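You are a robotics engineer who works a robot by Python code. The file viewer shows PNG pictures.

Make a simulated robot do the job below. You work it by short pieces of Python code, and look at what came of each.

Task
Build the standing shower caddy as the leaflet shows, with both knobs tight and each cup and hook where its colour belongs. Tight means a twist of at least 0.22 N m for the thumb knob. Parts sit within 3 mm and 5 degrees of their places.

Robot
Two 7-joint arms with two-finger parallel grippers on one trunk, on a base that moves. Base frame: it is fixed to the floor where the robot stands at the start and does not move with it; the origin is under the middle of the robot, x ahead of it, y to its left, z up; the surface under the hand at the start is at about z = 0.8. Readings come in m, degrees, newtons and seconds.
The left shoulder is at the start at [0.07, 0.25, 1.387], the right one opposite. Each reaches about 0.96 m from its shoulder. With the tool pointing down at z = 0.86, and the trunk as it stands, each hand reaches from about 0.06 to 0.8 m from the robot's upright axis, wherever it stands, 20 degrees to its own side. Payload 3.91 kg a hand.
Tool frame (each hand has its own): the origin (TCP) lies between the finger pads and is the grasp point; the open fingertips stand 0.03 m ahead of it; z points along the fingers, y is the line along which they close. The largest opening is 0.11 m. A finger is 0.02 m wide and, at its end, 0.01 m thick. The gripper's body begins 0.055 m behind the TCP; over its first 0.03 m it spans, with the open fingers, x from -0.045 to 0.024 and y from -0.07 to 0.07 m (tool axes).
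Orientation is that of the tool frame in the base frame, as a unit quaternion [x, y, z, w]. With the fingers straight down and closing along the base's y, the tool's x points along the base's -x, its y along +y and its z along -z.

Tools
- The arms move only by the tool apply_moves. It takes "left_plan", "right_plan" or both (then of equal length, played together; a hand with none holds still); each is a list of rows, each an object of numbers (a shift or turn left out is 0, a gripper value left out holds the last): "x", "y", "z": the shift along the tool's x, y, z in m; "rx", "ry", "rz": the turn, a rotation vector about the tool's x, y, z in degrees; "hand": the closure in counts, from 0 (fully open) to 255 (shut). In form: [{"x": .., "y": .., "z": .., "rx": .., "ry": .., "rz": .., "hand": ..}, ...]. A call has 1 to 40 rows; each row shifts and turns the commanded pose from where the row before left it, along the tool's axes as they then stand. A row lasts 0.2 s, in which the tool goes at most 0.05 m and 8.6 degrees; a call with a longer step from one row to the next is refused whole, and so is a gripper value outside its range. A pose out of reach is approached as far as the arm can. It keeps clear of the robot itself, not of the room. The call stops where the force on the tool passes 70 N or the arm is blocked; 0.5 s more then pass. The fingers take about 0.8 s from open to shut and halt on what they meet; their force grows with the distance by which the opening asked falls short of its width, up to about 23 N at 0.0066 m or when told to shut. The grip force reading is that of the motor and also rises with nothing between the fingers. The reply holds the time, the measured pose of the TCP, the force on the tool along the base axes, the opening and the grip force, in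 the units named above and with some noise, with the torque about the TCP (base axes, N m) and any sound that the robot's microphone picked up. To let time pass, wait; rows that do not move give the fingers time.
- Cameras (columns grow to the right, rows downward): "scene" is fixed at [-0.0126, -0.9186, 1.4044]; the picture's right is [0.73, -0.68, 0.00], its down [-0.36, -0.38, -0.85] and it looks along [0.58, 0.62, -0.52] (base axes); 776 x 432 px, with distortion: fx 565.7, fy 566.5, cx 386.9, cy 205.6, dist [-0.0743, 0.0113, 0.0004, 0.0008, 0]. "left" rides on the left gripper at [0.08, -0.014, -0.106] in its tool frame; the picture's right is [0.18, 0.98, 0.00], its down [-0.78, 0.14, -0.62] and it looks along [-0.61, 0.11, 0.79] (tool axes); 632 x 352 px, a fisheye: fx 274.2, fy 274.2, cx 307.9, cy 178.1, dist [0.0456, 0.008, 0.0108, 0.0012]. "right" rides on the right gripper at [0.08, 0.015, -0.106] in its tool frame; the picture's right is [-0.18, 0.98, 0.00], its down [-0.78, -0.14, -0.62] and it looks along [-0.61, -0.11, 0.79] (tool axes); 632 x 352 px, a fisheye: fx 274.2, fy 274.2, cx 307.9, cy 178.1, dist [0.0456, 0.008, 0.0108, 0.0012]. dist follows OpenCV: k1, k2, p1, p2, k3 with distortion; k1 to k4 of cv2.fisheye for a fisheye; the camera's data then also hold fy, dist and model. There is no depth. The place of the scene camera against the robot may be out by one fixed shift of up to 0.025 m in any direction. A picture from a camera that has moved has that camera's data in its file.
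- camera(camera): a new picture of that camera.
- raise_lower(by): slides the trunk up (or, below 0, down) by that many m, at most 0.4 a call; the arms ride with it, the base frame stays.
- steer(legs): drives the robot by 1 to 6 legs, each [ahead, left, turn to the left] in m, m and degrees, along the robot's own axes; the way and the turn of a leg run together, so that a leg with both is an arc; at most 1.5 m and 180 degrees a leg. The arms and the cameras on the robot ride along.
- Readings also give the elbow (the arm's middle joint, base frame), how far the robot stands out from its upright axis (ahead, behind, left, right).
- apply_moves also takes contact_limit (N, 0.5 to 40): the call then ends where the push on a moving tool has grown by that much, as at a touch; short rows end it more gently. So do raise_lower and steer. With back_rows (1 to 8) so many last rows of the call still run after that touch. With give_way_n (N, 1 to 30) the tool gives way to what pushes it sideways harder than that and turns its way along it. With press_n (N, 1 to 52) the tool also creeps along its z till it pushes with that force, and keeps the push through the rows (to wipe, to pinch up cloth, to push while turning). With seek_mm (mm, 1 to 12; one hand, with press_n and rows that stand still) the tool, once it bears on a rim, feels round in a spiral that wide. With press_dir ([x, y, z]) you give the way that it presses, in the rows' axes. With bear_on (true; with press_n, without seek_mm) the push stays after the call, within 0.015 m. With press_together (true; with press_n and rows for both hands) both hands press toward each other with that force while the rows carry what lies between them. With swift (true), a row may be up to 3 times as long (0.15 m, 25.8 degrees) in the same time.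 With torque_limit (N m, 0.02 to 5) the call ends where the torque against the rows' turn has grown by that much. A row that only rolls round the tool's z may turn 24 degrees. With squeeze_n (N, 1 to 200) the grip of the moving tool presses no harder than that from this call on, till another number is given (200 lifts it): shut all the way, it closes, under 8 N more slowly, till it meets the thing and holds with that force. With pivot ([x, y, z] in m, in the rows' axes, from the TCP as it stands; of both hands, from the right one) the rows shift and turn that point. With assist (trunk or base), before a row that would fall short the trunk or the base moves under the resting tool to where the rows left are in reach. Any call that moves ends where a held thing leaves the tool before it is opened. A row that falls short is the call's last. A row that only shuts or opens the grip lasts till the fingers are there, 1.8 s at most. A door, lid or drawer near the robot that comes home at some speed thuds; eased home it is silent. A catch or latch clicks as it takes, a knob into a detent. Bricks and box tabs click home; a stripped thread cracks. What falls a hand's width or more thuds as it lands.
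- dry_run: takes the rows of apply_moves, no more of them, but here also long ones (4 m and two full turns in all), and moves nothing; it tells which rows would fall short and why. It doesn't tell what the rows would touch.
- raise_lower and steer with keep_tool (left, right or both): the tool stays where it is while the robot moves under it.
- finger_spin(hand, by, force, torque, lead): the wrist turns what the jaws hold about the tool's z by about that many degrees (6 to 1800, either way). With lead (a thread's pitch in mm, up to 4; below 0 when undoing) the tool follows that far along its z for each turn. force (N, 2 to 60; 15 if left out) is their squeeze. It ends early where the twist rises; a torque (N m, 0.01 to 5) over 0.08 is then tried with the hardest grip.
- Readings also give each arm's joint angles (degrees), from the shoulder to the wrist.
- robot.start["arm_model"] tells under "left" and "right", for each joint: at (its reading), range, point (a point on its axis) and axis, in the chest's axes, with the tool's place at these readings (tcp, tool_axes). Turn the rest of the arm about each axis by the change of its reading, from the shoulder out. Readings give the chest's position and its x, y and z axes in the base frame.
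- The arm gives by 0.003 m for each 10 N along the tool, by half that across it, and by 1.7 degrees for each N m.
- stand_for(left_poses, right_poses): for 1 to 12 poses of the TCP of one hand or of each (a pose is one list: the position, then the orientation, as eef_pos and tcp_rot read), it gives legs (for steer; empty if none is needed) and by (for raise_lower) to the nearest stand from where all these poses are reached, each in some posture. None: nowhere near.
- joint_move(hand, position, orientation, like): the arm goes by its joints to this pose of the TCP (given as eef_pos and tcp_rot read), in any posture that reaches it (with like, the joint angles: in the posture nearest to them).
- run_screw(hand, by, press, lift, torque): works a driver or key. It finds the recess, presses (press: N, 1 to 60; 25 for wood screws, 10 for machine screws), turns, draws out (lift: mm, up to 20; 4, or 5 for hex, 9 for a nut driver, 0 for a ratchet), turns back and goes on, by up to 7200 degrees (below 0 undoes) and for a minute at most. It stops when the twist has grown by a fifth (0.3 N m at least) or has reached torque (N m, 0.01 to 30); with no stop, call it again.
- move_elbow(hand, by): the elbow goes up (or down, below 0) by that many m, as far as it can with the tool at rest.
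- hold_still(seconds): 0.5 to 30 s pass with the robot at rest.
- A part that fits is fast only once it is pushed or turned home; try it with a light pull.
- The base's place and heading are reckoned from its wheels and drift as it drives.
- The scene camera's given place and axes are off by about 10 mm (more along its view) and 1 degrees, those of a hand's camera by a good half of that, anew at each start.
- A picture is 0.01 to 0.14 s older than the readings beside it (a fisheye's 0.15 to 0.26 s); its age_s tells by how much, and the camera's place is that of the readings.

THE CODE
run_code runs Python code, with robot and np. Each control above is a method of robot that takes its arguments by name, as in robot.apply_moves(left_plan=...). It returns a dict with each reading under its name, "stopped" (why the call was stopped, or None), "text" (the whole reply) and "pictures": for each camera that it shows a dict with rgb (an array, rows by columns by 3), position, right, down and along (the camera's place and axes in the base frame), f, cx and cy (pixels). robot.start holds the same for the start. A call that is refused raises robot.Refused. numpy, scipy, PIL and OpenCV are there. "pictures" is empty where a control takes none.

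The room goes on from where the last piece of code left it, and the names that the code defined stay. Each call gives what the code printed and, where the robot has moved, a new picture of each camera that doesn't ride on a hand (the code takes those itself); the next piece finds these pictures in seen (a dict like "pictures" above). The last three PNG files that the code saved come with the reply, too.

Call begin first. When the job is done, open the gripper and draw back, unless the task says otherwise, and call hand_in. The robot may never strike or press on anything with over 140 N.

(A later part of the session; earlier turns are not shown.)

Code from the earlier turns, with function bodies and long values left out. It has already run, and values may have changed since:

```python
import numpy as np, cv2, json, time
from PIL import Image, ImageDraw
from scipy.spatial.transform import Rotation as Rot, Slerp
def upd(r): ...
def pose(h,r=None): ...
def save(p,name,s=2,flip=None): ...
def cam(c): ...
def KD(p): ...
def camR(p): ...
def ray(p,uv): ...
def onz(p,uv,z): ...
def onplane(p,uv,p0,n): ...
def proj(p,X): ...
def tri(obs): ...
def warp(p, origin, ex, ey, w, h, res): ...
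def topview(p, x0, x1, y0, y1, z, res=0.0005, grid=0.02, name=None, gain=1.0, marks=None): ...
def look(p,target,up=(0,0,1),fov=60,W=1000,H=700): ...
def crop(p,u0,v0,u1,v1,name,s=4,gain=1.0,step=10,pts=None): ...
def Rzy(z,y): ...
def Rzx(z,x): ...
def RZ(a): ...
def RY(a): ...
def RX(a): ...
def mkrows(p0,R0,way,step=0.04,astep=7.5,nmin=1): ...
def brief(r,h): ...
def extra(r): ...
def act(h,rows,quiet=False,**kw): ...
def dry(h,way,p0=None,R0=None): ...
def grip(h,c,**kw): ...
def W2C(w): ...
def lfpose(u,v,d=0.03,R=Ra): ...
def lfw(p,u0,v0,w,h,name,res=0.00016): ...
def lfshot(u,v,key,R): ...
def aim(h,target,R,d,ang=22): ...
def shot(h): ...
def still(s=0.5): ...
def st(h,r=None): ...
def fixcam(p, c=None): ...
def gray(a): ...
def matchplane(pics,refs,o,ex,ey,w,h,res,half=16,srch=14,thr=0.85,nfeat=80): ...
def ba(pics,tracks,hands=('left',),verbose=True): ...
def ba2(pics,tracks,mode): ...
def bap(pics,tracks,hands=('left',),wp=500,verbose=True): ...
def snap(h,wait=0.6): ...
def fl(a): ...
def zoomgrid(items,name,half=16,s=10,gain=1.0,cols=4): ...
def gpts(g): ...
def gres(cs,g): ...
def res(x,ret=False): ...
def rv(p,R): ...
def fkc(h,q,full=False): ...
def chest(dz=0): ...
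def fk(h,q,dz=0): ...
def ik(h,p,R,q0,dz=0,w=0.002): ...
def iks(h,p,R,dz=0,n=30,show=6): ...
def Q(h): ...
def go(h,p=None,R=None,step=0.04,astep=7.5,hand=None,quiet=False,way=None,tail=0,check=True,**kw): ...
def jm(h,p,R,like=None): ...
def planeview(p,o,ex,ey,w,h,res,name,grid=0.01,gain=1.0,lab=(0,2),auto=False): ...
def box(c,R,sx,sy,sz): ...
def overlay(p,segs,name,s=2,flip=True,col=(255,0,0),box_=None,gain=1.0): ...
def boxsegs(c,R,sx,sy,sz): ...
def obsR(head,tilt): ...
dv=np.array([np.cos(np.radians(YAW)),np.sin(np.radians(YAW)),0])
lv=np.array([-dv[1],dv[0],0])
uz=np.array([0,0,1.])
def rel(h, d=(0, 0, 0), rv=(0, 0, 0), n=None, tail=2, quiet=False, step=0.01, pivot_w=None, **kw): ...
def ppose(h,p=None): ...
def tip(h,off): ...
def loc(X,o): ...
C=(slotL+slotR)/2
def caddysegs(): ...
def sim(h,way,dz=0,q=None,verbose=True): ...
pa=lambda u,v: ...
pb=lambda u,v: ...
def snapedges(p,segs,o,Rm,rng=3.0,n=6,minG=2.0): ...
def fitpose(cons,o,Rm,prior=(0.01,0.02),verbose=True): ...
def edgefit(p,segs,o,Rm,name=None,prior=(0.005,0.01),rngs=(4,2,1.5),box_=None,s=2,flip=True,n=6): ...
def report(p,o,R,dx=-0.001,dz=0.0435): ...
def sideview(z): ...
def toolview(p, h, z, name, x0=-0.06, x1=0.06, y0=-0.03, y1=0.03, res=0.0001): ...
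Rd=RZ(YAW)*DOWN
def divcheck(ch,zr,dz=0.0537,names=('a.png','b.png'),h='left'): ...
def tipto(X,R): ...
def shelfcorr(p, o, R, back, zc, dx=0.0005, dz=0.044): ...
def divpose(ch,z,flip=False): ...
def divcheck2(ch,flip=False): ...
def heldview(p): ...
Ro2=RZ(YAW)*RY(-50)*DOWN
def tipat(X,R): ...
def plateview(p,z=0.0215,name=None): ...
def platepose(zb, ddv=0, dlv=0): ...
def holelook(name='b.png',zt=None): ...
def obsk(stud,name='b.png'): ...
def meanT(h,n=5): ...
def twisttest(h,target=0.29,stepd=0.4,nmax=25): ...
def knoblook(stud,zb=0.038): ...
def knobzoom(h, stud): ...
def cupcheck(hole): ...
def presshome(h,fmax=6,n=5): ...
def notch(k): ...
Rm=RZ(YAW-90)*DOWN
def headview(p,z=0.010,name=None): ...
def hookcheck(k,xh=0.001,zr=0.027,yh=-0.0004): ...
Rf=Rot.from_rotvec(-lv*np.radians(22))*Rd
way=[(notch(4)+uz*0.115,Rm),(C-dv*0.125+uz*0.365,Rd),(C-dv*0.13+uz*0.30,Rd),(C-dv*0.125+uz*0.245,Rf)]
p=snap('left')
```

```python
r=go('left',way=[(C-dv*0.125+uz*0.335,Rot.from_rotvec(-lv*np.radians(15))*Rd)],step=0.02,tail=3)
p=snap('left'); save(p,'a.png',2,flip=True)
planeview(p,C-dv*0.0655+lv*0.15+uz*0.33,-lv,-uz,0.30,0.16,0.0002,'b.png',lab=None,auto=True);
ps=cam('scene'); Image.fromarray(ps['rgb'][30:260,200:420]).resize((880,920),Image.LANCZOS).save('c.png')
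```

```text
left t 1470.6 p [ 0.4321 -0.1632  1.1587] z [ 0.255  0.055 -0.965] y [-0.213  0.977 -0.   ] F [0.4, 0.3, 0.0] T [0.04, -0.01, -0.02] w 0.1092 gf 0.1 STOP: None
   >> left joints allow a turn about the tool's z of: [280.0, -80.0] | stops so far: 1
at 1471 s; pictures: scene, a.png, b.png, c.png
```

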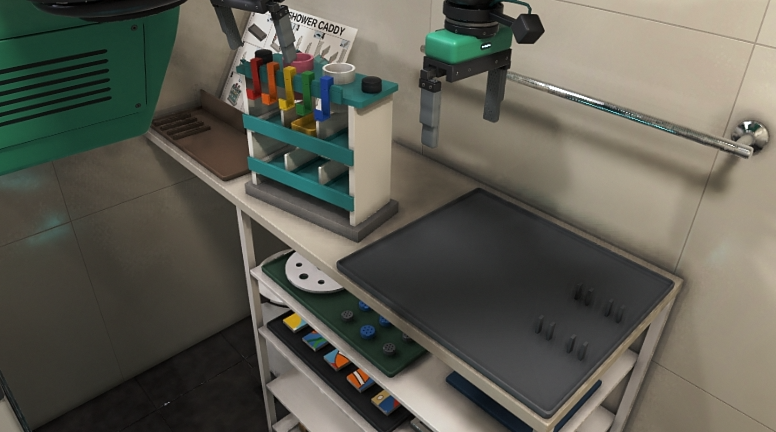

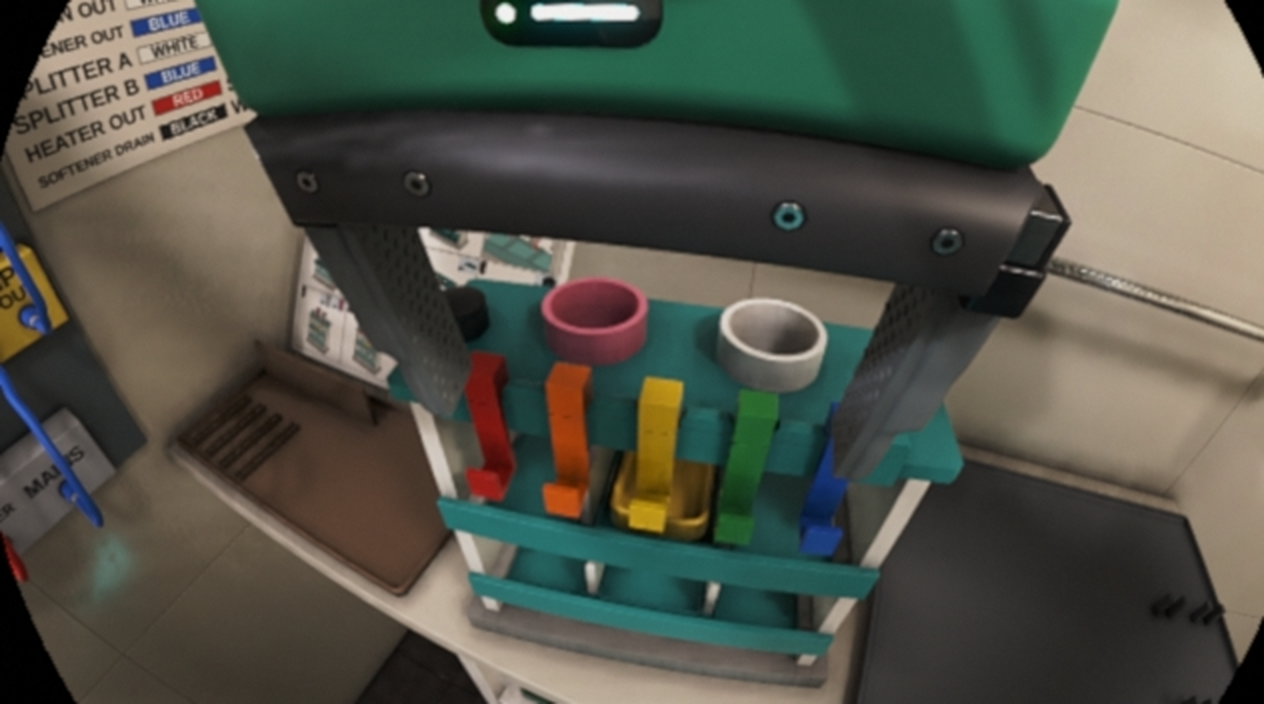

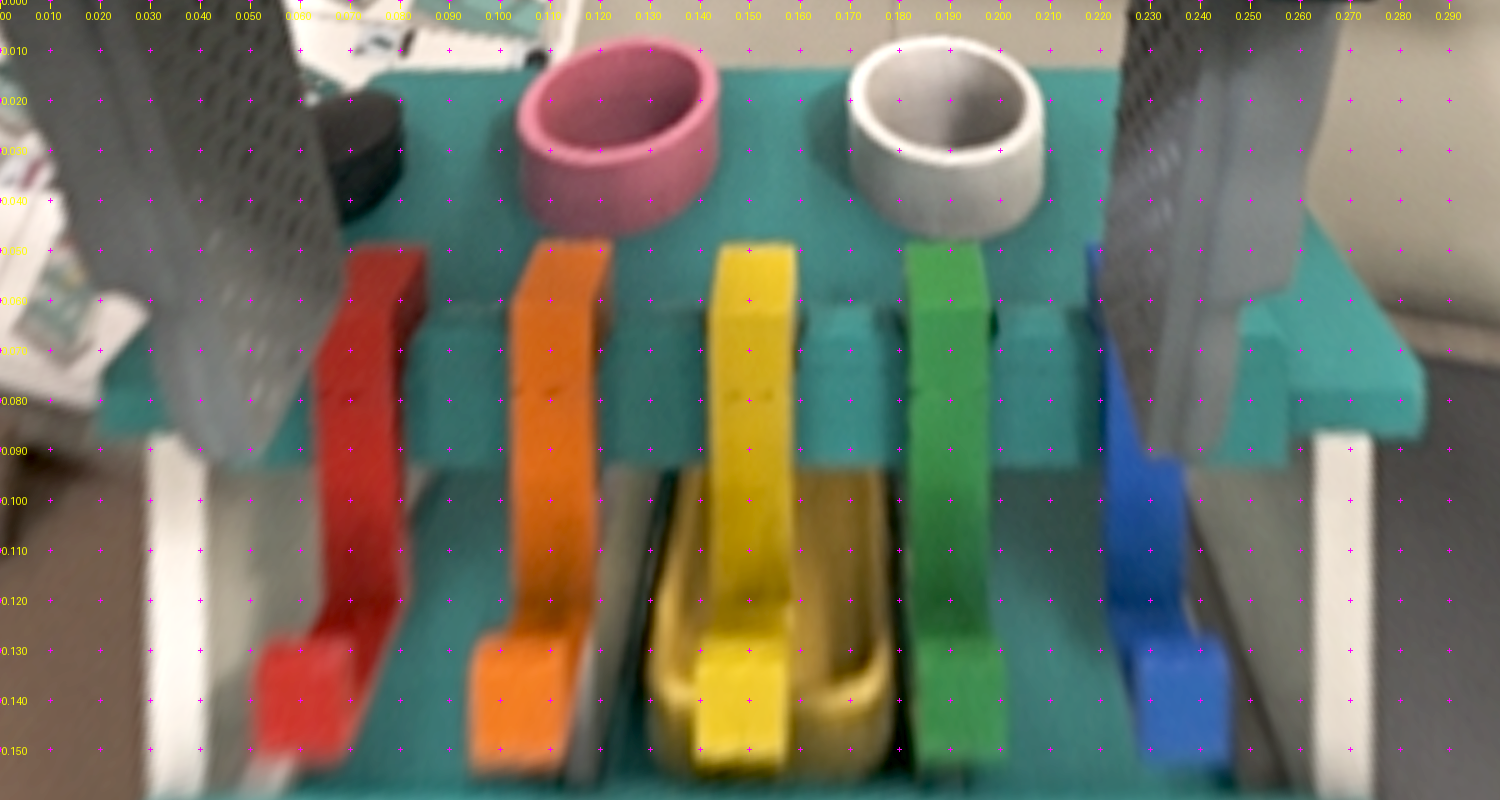

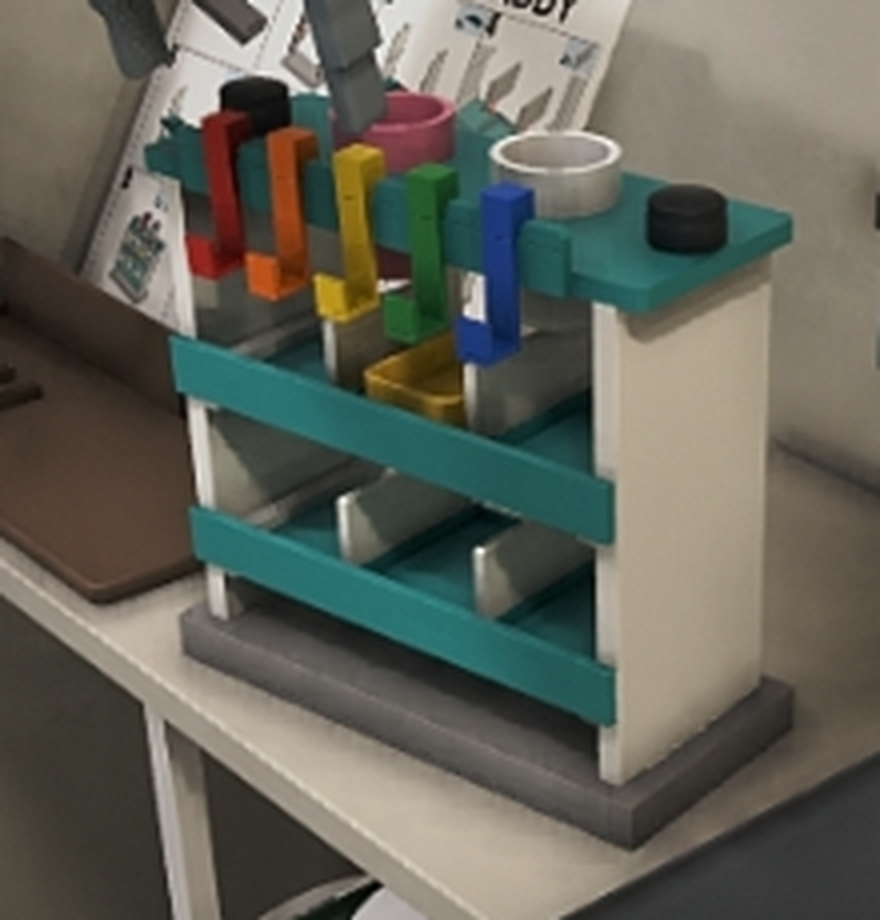

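```python
way=[(C-dv*0.125+uz*0.40,Rd),((0.41,0.06,1.25),Rd)]
sim('left',way)
r=go('left',way=way,step=0.025,tail=2)
r=upd(robot.hold_still(seconds=3)); print(r['text'])
ps=cam('scene'); Image.fromarray(ps['rgb'][30:260,200:420]).resize((880,920),Image.LANCZOS).save('c.png')
p=snap('left'); save(p,'a.png',2,flip=True)
```

```text
q [ 87.  51. -82. 132.  93. -96.  93.] err 0.0 elbow [0.354 0.198 1.378]
  q [ 88.  87. -79. 130.  96. -97.  56.] err 0.0 elbow [0.129 0.296 1.391]
  max elbow y 0.296
left t 1475.2 p [0.411  0.0608 1.2534] z [ 0.006  0.001 -1.   ] y [-0.213  0.977 -0.001] F [-0.4, -0.4, 0.7] T [-0.01, -0.02, -0.03] w 0.1092 gf 0.1 STOP: None
   >> left joints allow a turn about the tool's z of: [220.0, -110.0] | stops so far: 1
t: 1478.2
left_eef_pos: [0.4109, 0.0609, 1.2534]
left_tcp_rot: [-0.107, 0.994, 0.0, 0.003]
left_wrist_force: [0.5, 0.0, 0.5]
left_mean force: [0.08, -0.01, -0.04]
left_ft_torque: [0.0, 0.0, 0.0]
left_width: 0.1092
left_gripper_force: 0.1
left_joint angles: [85.8, 87.9, -75.6, 130.8, 96.2, -97.5, 55.6]
left_elbow: [0.1258, 0.2943, 1.3918]
right_eef_pos: [0.5203, -0.5017, 1.1215]
right_tcp_rot: [-0.707, 0.708, -0.001, 0.002]
right_wrist_force: [0.5, -0.2, 0.8]
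right_mean force: [-0.07, 0.03, -0.09]
right_ft_torque: [-0.02, 0.01, 0.01]
right_width: 0.11
right_gripper_force: 0.0
right_joint angles: [95.7, 39.6, -109.1, 115.9, 86.7, -74.0, -13.9]
right_elbow: [0.4097, -0.8414, 1.4157]
trunk travel left (down, up): [-0.825, 0.115]
robot x, y, heading: [0.0193, -0.3494, -0.0]
stands out: [0.57, 0.29, 0.724, 0.567]
chest position: [0.024, -0.3516, 1.3893]
chest axes: [[1.0, -0.0014, -0.003], [0.0014, 1.0, -0.0009], [0.003, 0.0009, 1.0]]
stops so far: 1
at 1479 s; pictures: scene, c.png, a.png
```

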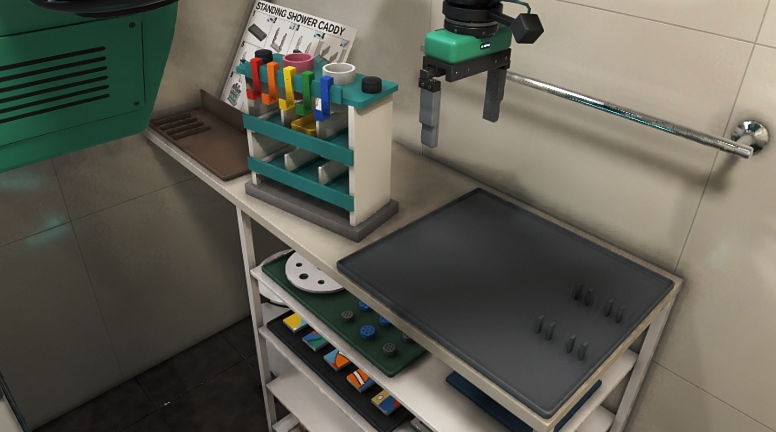

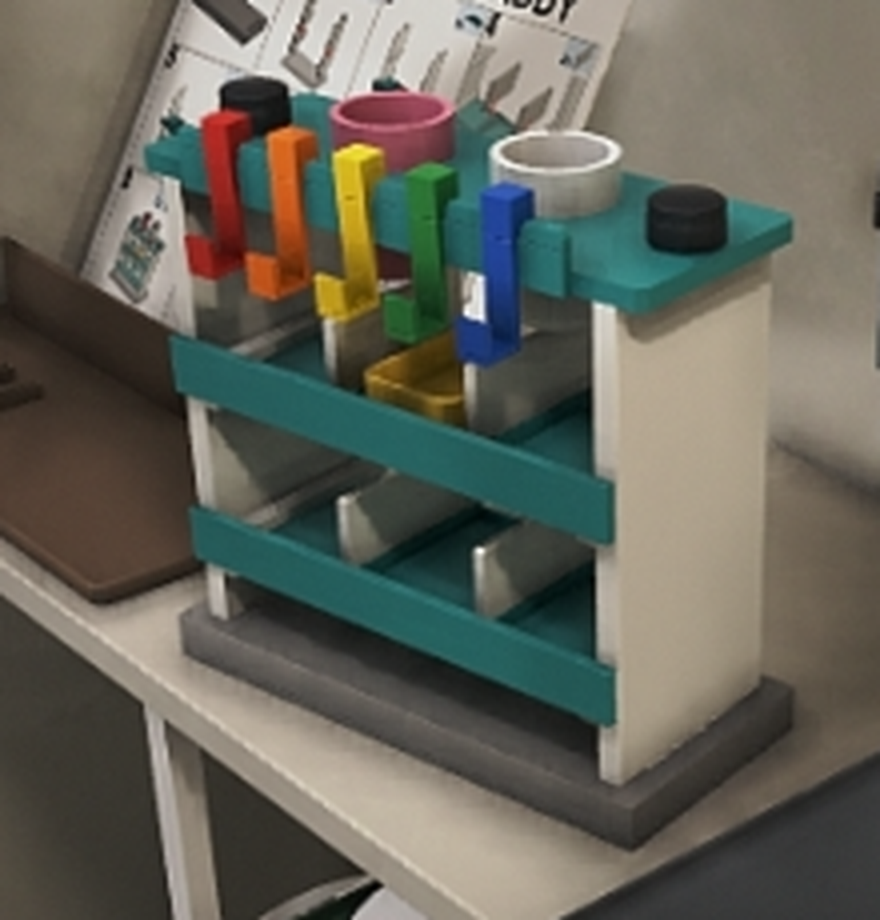

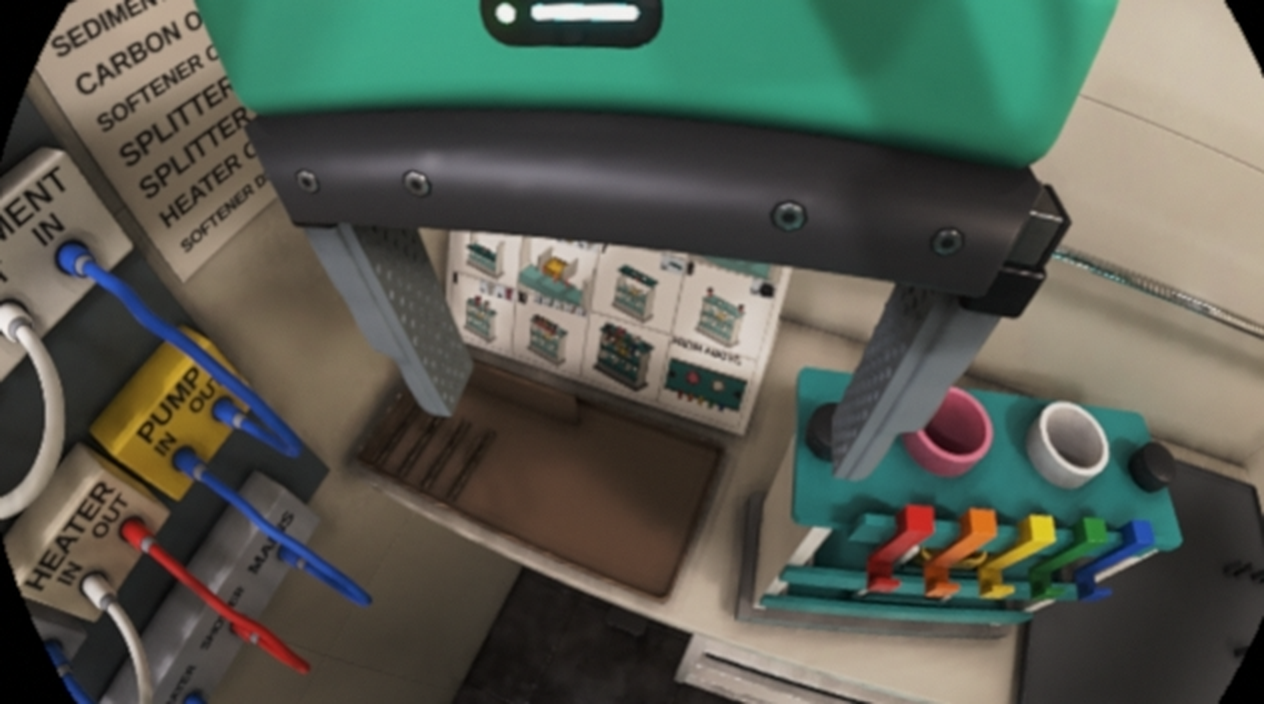

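Request:
hand_in()

```text
Handed in.
```

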